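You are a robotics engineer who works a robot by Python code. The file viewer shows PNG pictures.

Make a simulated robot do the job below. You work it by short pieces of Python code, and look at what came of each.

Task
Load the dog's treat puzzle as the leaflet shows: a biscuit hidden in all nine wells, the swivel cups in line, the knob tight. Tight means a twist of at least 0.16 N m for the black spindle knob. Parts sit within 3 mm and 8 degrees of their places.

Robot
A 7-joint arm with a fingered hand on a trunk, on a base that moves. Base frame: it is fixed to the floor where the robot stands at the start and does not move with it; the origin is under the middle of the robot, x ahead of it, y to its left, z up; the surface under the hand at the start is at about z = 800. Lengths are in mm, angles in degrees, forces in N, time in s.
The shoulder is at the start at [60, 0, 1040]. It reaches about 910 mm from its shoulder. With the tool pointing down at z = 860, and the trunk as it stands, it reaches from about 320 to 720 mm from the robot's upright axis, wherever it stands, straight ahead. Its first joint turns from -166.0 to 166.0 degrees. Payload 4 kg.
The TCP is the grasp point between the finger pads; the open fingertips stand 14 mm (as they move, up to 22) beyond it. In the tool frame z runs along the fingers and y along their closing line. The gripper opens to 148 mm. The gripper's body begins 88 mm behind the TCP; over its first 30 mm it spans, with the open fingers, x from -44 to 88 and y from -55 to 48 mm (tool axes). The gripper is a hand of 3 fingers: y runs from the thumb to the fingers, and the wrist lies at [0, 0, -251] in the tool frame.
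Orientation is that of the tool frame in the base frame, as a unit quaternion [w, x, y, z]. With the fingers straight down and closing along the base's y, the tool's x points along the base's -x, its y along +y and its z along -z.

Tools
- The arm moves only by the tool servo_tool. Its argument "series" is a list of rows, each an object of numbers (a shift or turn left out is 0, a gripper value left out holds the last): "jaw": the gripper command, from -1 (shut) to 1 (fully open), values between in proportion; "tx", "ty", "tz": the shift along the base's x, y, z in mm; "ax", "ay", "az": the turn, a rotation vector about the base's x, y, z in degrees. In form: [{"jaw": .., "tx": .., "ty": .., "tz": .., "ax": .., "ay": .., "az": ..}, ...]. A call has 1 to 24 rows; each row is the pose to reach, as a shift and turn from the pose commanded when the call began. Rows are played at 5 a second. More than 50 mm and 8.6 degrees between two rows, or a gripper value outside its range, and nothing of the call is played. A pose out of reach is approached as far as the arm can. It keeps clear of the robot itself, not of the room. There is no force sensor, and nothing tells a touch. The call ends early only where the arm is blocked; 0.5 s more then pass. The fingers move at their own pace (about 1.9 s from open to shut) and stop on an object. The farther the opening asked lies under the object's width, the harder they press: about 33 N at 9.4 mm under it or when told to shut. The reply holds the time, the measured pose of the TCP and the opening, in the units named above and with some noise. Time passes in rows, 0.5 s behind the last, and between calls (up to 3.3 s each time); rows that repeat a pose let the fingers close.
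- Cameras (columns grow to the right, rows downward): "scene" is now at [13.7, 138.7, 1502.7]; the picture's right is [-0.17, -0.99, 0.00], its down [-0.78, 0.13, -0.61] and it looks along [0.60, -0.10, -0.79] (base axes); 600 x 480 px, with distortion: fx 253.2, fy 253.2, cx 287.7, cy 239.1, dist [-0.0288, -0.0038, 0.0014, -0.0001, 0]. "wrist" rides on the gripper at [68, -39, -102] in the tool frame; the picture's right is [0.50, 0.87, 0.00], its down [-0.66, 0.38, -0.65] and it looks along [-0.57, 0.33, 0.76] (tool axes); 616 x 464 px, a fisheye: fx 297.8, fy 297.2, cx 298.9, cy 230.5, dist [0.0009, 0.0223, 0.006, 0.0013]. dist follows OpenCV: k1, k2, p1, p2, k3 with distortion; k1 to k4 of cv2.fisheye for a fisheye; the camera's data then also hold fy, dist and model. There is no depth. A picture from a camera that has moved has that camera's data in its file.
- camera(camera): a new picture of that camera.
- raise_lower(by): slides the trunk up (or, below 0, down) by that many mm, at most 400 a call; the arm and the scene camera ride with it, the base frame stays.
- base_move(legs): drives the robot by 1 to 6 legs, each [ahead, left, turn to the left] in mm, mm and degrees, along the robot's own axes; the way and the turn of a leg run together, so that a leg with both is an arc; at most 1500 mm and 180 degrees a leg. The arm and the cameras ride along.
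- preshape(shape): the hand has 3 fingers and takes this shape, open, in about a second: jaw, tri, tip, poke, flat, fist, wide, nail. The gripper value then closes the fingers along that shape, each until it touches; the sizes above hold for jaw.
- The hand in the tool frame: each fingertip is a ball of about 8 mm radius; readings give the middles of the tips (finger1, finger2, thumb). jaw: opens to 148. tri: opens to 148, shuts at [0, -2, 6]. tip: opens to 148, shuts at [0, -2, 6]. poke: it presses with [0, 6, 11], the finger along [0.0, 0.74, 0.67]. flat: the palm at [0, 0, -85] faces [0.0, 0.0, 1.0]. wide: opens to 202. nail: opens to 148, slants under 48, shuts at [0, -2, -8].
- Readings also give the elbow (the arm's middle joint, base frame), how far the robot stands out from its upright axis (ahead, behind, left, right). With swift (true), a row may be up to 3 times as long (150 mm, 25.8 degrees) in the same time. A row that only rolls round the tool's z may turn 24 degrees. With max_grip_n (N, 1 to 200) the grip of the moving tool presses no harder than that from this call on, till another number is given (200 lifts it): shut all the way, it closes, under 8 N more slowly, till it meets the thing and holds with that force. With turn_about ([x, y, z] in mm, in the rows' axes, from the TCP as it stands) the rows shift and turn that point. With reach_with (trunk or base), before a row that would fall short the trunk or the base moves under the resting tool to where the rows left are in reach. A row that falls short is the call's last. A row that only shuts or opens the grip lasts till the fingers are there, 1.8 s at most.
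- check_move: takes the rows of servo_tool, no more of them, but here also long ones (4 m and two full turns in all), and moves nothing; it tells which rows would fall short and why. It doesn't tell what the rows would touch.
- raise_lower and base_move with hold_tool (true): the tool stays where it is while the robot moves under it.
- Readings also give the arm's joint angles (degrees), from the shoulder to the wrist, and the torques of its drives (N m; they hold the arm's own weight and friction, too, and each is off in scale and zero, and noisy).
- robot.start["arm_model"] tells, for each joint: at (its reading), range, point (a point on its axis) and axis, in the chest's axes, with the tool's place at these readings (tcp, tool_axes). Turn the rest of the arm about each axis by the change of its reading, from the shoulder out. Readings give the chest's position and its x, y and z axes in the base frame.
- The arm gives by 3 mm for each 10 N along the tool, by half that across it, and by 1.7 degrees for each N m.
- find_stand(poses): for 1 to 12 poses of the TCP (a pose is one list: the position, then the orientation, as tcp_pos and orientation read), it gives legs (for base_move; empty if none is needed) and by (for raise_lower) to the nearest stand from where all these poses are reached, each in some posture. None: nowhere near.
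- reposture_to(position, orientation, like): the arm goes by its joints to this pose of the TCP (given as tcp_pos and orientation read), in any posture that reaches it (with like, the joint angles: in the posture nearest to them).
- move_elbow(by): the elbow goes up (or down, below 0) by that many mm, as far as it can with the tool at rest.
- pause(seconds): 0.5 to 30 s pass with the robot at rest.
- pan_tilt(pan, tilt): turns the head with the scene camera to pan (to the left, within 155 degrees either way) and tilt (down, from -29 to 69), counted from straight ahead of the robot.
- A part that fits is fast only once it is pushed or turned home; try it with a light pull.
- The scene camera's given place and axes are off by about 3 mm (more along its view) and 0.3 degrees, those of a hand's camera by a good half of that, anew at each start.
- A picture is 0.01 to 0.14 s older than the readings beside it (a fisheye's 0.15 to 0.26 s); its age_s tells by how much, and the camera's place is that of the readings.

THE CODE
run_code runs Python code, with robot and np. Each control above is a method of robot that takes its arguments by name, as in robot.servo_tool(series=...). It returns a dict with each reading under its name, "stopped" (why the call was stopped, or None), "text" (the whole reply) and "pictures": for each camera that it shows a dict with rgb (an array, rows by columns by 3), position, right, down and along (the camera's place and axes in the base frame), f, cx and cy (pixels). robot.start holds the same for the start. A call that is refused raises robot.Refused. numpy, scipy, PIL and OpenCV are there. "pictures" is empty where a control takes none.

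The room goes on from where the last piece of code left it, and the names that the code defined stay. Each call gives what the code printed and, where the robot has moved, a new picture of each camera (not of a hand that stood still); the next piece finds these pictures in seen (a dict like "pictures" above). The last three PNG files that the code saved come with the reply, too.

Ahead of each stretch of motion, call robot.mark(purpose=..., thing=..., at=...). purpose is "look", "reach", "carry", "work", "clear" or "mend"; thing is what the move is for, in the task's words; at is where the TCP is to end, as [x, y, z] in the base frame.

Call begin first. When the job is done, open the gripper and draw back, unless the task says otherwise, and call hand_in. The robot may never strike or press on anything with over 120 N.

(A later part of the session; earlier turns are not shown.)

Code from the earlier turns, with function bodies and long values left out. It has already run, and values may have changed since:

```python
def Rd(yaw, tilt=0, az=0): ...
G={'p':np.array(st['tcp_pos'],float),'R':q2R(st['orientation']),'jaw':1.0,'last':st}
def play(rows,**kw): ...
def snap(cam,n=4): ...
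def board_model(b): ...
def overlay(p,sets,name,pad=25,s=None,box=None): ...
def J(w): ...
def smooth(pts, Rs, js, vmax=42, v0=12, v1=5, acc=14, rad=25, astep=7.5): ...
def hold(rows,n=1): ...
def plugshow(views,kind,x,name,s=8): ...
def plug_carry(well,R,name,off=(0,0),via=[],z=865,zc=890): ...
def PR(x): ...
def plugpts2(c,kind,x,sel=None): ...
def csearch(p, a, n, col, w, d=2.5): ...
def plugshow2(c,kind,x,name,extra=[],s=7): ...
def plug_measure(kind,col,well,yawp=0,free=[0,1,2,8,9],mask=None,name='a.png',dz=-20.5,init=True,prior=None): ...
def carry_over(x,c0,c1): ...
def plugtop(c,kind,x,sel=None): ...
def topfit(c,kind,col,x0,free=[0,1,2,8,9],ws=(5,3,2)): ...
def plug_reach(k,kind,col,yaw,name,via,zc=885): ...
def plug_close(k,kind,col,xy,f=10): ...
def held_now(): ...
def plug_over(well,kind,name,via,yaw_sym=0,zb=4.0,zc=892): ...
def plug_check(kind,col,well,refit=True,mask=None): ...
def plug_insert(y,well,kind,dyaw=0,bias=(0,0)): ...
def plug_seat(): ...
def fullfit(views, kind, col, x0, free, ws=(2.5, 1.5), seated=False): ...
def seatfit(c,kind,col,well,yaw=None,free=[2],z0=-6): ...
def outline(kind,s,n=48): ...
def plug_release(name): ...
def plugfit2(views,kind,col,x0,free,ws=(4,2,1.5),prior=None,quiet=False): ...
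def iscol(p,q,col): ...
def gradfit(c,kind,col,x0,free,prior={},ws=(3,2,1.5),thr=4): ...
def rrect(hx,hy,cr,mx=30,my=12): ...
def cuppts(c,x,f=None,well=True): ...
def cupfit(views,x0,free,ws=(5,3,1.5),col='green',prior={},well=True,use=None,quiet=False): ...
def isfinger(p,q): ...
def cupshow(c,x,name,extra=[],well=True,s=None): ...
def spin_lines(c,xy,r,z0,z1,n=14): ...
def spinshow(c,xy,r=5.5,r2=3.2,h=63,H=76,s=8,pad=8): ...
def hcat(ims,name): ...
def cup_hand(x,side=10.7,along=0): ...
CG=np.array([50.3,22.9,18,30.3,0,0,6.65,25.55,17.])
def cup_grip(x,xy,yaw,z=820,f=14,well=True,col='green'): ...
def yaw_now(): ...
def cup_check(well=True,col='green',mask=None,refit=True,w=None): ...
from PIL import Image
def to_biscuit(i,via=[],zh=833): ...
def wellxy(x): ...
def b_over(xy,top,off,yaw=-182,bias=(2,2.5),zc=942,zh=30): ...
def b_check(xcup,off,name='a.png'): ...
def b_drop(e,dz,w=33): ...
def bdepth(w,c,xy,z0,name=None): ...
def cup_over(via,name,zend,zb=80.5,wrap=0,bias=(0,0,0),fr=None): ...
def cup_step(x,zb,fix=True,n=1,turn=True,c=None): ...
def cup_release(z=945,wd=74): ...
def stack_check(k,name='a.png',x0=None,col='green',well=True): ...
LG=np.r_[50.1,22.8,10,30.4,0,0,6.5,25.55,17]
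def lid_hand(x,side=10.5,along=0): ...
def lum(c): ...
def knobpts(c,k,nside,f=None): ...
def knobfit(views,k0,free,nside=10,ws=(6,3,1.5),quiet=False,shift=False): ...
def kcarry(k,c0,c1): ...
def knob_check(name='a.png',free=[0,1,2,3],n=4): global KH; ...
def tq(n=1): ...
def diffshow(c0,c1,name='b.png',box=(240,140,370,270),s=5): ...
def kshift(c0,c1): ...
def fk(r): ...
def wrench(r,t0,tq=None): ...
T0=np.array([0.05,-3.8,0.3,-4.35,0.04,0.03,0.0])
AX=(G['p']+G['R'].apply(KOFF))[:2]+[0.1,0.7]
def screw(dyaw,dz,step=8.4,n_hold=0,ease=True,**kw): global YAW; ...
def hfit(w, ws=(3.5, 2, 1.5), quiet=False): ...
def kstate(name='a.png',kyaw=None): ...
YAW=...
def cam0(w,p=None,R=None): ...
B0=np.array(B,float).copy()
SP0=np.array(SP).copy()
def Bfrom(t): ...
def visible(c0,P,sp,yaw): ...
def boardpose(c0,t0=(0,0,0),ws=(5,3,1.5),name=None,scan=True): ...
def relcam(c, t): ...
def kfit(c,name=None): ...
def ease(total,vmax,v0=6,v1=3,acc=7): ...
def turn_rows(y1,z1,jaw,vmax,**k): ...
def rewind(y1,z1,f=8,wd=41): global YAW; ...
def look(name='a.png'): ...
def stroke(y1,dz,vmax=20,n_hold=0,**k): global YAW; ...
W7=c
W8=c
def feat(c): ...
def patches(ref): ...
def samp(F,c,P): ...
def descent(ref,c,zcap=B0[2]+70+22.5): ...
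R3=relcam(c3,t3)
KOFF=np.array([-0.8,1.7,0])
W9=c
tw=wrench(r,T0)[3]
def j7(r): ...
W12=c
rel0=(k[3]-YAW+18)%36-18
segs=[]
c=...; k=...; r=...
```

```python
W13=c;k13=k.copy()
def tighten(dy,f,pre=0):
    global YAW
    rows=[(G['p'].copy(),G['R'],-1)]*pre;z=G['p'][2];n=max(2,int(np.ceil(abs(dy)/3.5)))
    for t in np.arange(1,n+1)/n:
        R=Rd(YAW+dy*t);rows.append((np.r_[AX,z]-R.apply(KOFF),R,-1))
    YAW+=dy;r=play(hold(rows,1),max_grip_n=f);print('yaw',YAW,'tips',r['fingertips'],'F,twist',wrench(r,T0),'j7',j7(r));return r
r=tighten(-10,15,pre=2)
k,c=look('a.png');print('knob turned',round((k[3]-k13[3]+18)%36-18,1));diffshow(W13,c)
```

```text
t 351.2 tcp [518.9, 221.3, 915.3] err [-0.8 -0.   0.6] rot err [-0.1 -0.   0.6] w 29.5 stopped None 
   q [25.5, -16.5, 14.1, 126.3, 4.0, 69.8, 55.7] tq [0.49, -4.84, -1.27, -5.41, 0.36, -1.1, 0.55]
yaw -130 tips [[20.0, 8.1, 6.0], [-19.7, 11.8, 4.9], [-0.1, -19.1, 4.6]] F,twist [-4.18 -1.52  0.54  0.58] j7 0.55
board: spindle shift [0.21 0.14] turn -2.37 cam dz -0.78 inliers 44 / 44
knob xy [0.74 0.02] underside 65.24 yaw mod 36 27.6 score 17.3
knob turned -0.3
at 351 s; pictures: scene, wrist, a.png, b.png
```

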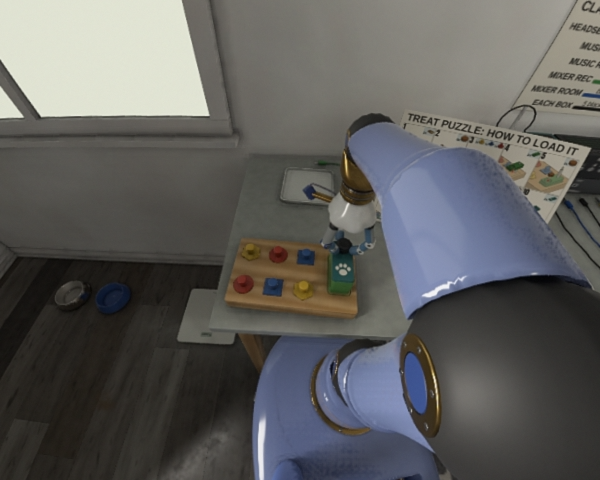

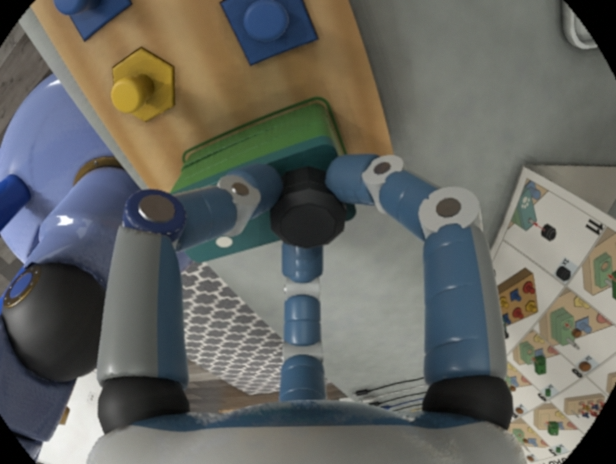

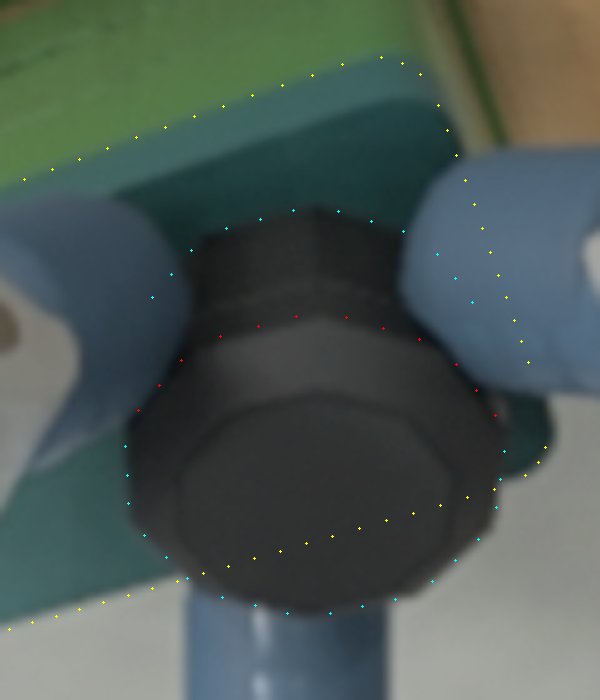

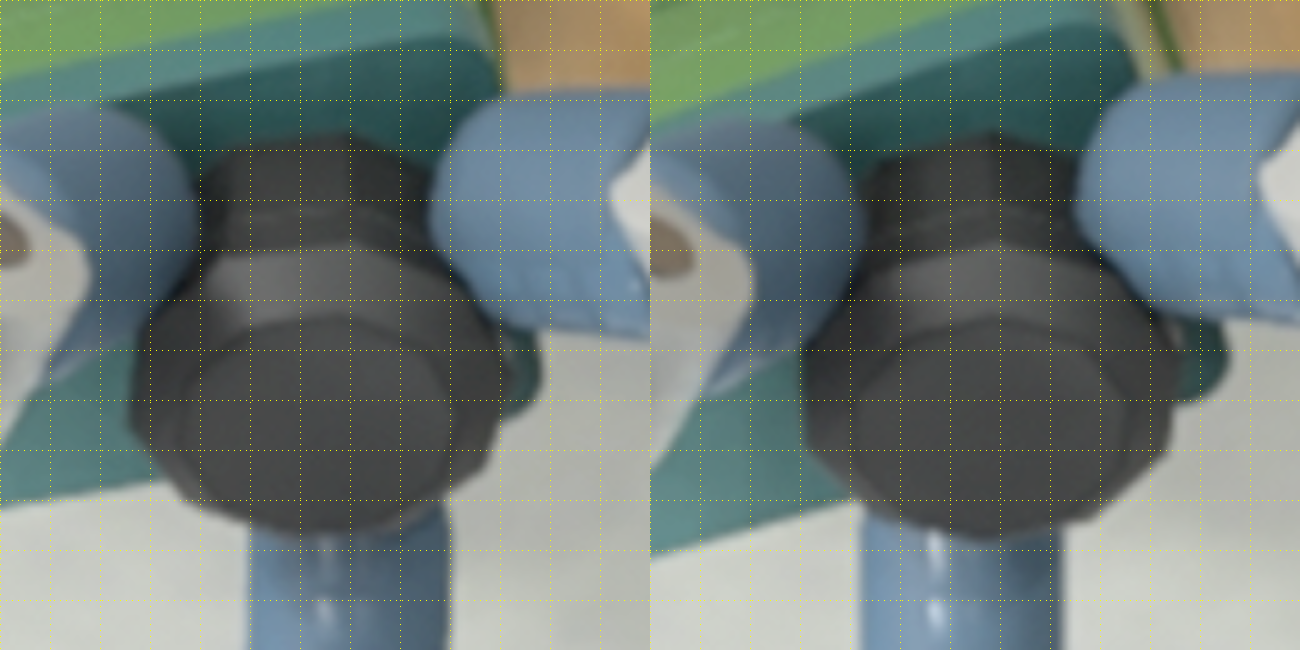

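```python
p=G['p'].copy();R=G['R'];e=np.r_[p[:2],1010]
robot.mark(purpose='clear',thing='spindle knob',at=list(e))
rows=[(p,R,J(52))]+smooth([p,p+[0,0,35],e],[R,R,R],[J(52),J(75),1],v0=6,v1=4,acc=10)
r=play(hold(rows,1),max_grip_n=200);print(r['text'])
w=snap('wrist',6);c0=cam0(w);t,c=boardpose(c0,ws=(5,3,1.5));cF=relcam(c,t)
xs=[np.r_[SP0,B0[2]+18*i,B0[3],CG] for i in range(3)]+[np.r_[SP0,B0[2]+54,B0[3],LG]]
def outline(x,z): P2=rrect(x[4],x[5],6)[0]-[x[7],0];return PR(x).apply(np.c_[P2,np.full(len(P2),z)])+x[:3]
overlay(cF,[(outline(xs[3],10),(255,255,0)),(board_model(B0)[0],(255,0,255))],'a.png',box=(130,0,430,230),s=4)
s=snap('scene',6);Image.fromarray(s['rgb'][160:340,205:405]).resize((1200,1080),Image.BICUBIC).save('b.png')
```

```text
t 354.5 tcp [518.2, 221.0, 1011.6] err [-1.5 -0.3  1.6] rot err [-0.2 -0.1 -0.2] w 136.2 stopped None 
   q [25.5, -18.0, 12.8, 110.5, 3.7, 87.0, 56.1] tq [-0.21, -3.32, -0.86, -4.17, 0.09, 0.02, -0.02]
clock: 354.5
tcp_pos: [518.2, 221.0, 1011.6]
orientation: [0.002, 0.907, 0.421, 0.0]
gripper_width: 136.2
shape: jaw
fingertips: [[70.7, 40.3, 5.8], [-69.1, 40.4, 6.6], [0.3, -78.4, 5.4]]
joint angles: [25.5, -18.0, 12.8, 110.5, 3.7, 87.0, 56.1]
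joint torques: [-0.21, -3.32, -0.86, -4.17, 0.09, 0.02, -0.02]
elbow: [208.0, 129.9, 1237.2]
joints allow a turn about the tool's z of: [170.0, -300.0]
trunk travel left (down, up): [-340.0, 250.0]
robot x, y, heading: [225.9, 98.5, 29.6]
stands out: [406.0, 323.0, 325.0, 303.0]
chest position: [226.4, 97.8, 910.8]
chest axes: [[0.8694, 0.4941, 0.0], [-0.4941, 0.8694, -0.0001], [-0.0001, 0.0, 1.0]]
head pan, tilt: [-9.6, 52.4]
board: spindle shift [-0.47  0.22] turn -0.1 cam dz -0.98 inliers 41 / 48
at 355 s; pictures: scene, wrist, a.png, b.png
```

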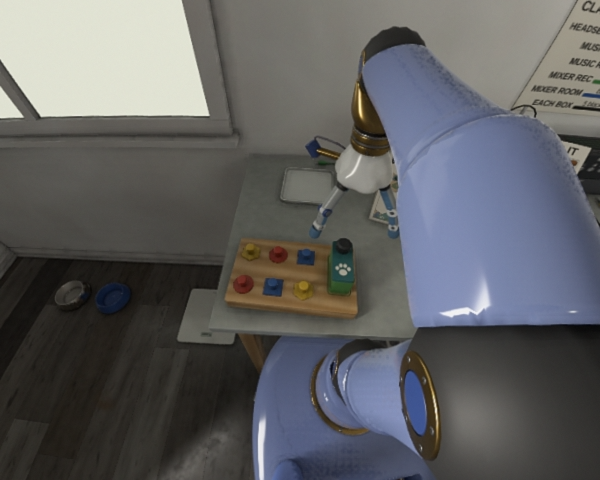

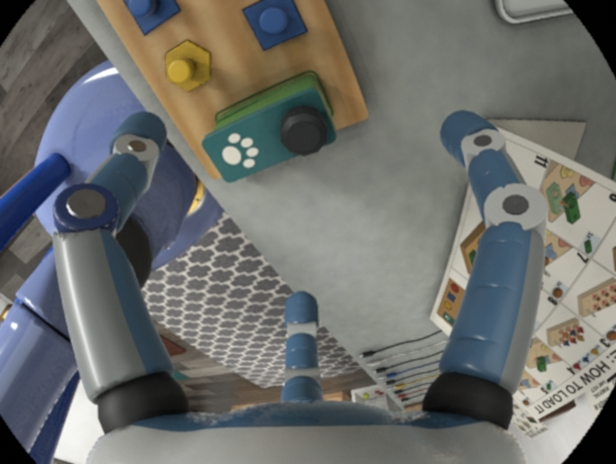

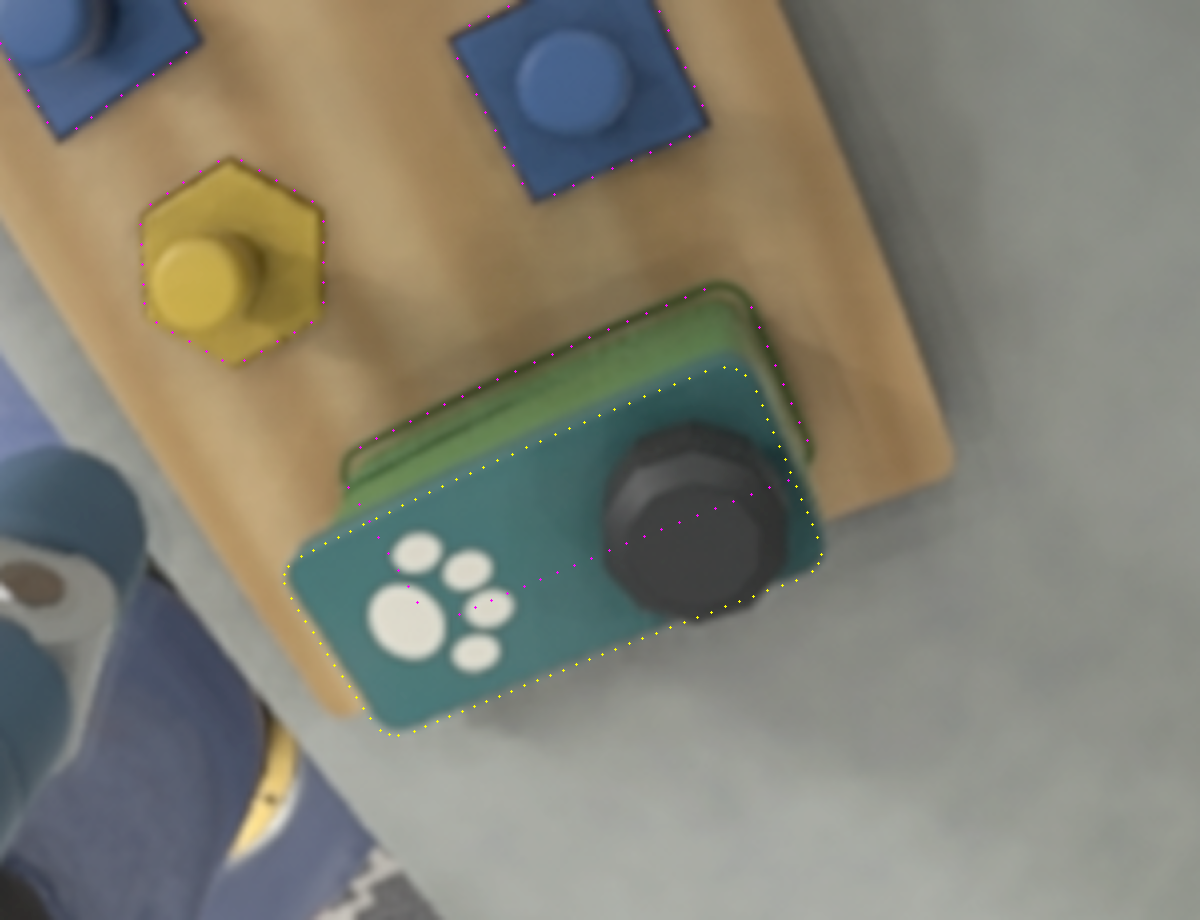

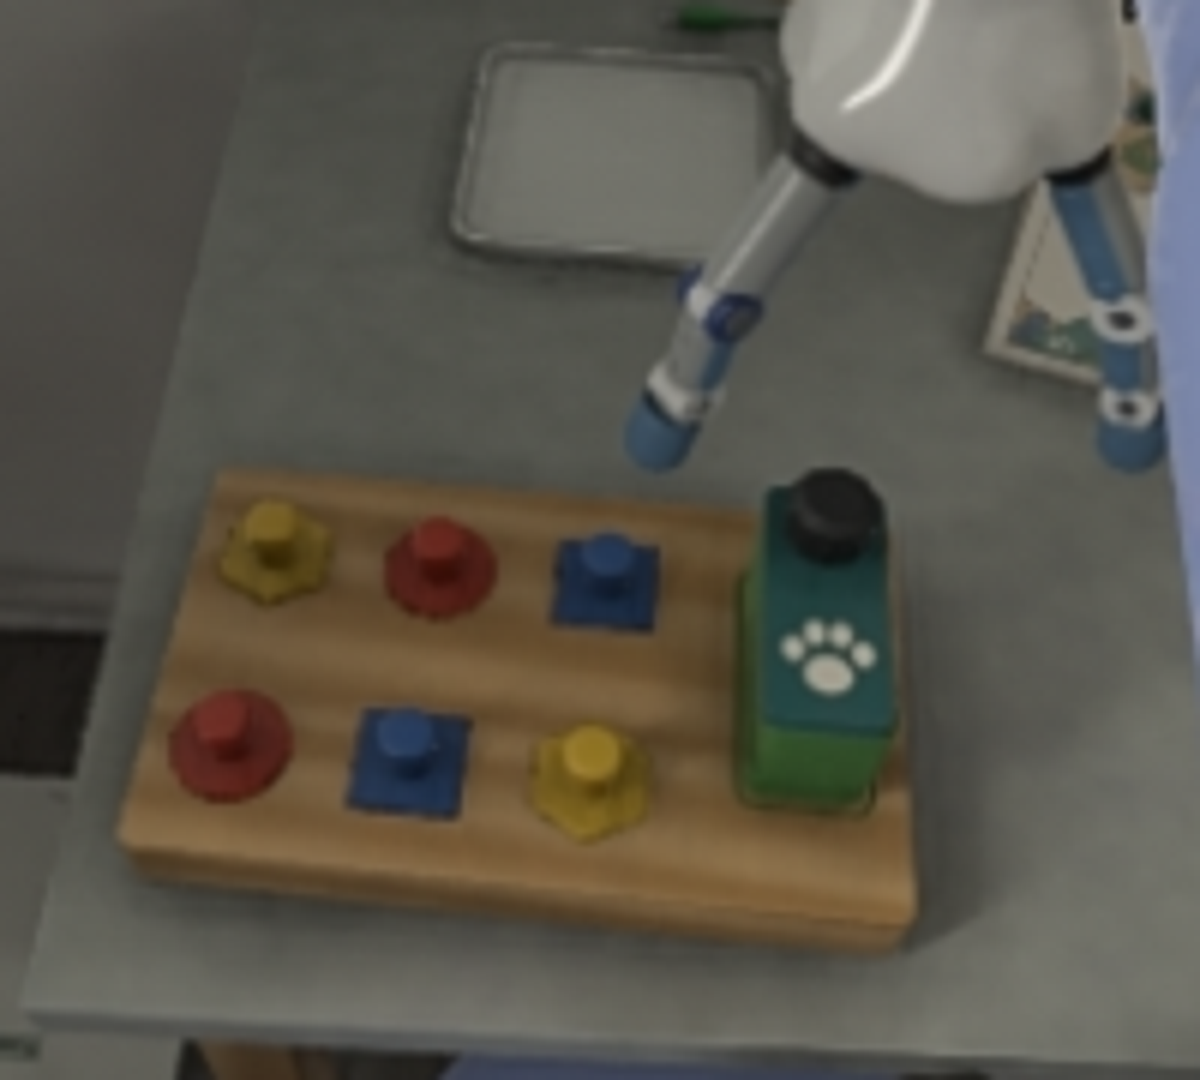

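```python
k0=np.r_[SP0,B0[2]+64.5,27.6,16.09,17.74,0,0]
k,_,_=knobfit([cF],k0,[0,1,3],10,ws=(3,1.5));print('knob',k[:2]-SP0,'yaw',k[3]%36)
P,N,f,T=knobpts(cF,k,10)
x=cupfit([cF],xs[3],[0,1,3],ws=(2.5,1.5),col='teal',well=False,use=lambda P,N,k,f:(k==0)&~np.r_[f,np.zeros(24,bool)]);print('lid',x[:2]-SP0,x[3]-B0[3])
overlay(cF,[(P,(0,255,255)),(outline(x,10),(255,255,0))],'a.png',box=(190,60,350,190),s=7);
```

```text
10 [522.74 220.18 898.92  26.78  16.09  17.74   0.     0.  ] [6] rms 0.187 
knob [0.82 0.16] yaw 26.77690186060347
[522.9  221.13 888.42  13.69  50.1   22.8   10.    30.4    0.     0.     6.5   25.55  17.  ] [[38, 0, 0]] rms 0.32 sd [0.1  0.15 0.18]
lid [0.98 1.11] 0.031050667078121208
at 355 s; pictures: a.png
```

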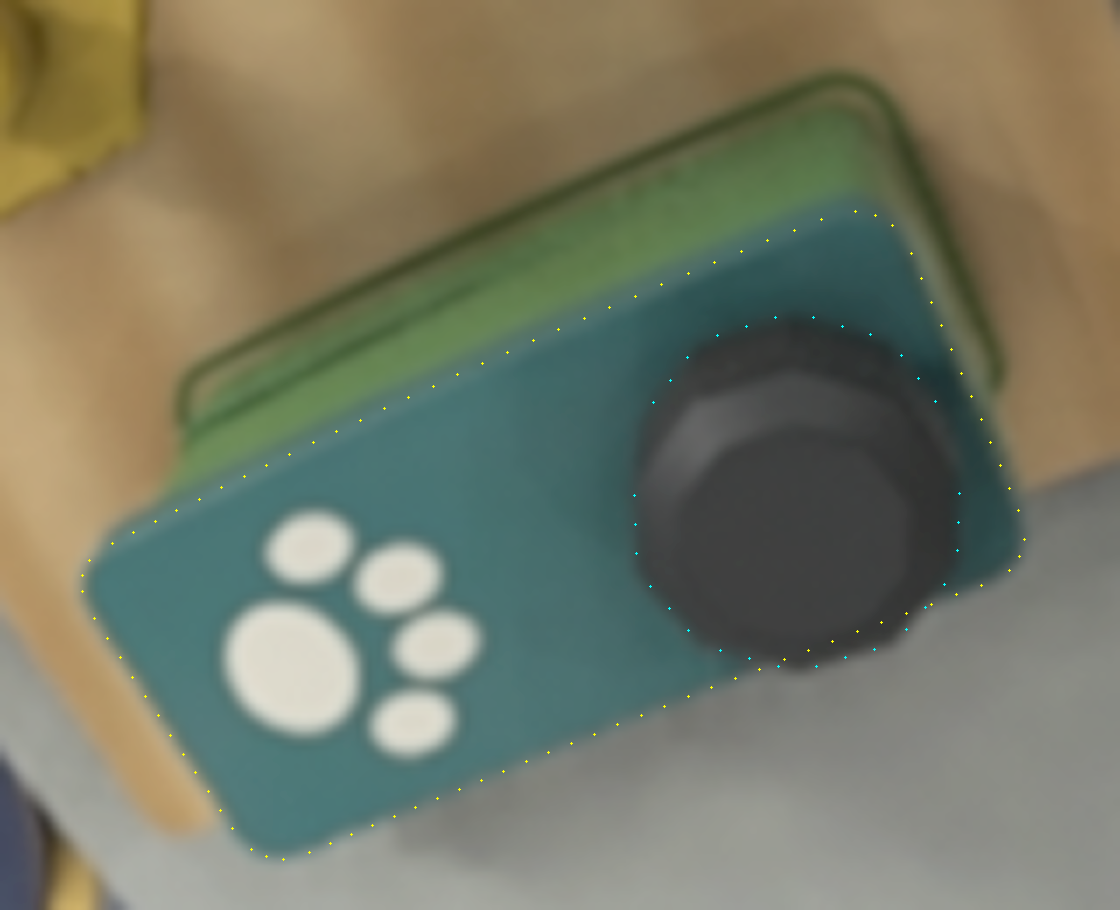

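Request:
hand_in()

```text
Handed in.
```

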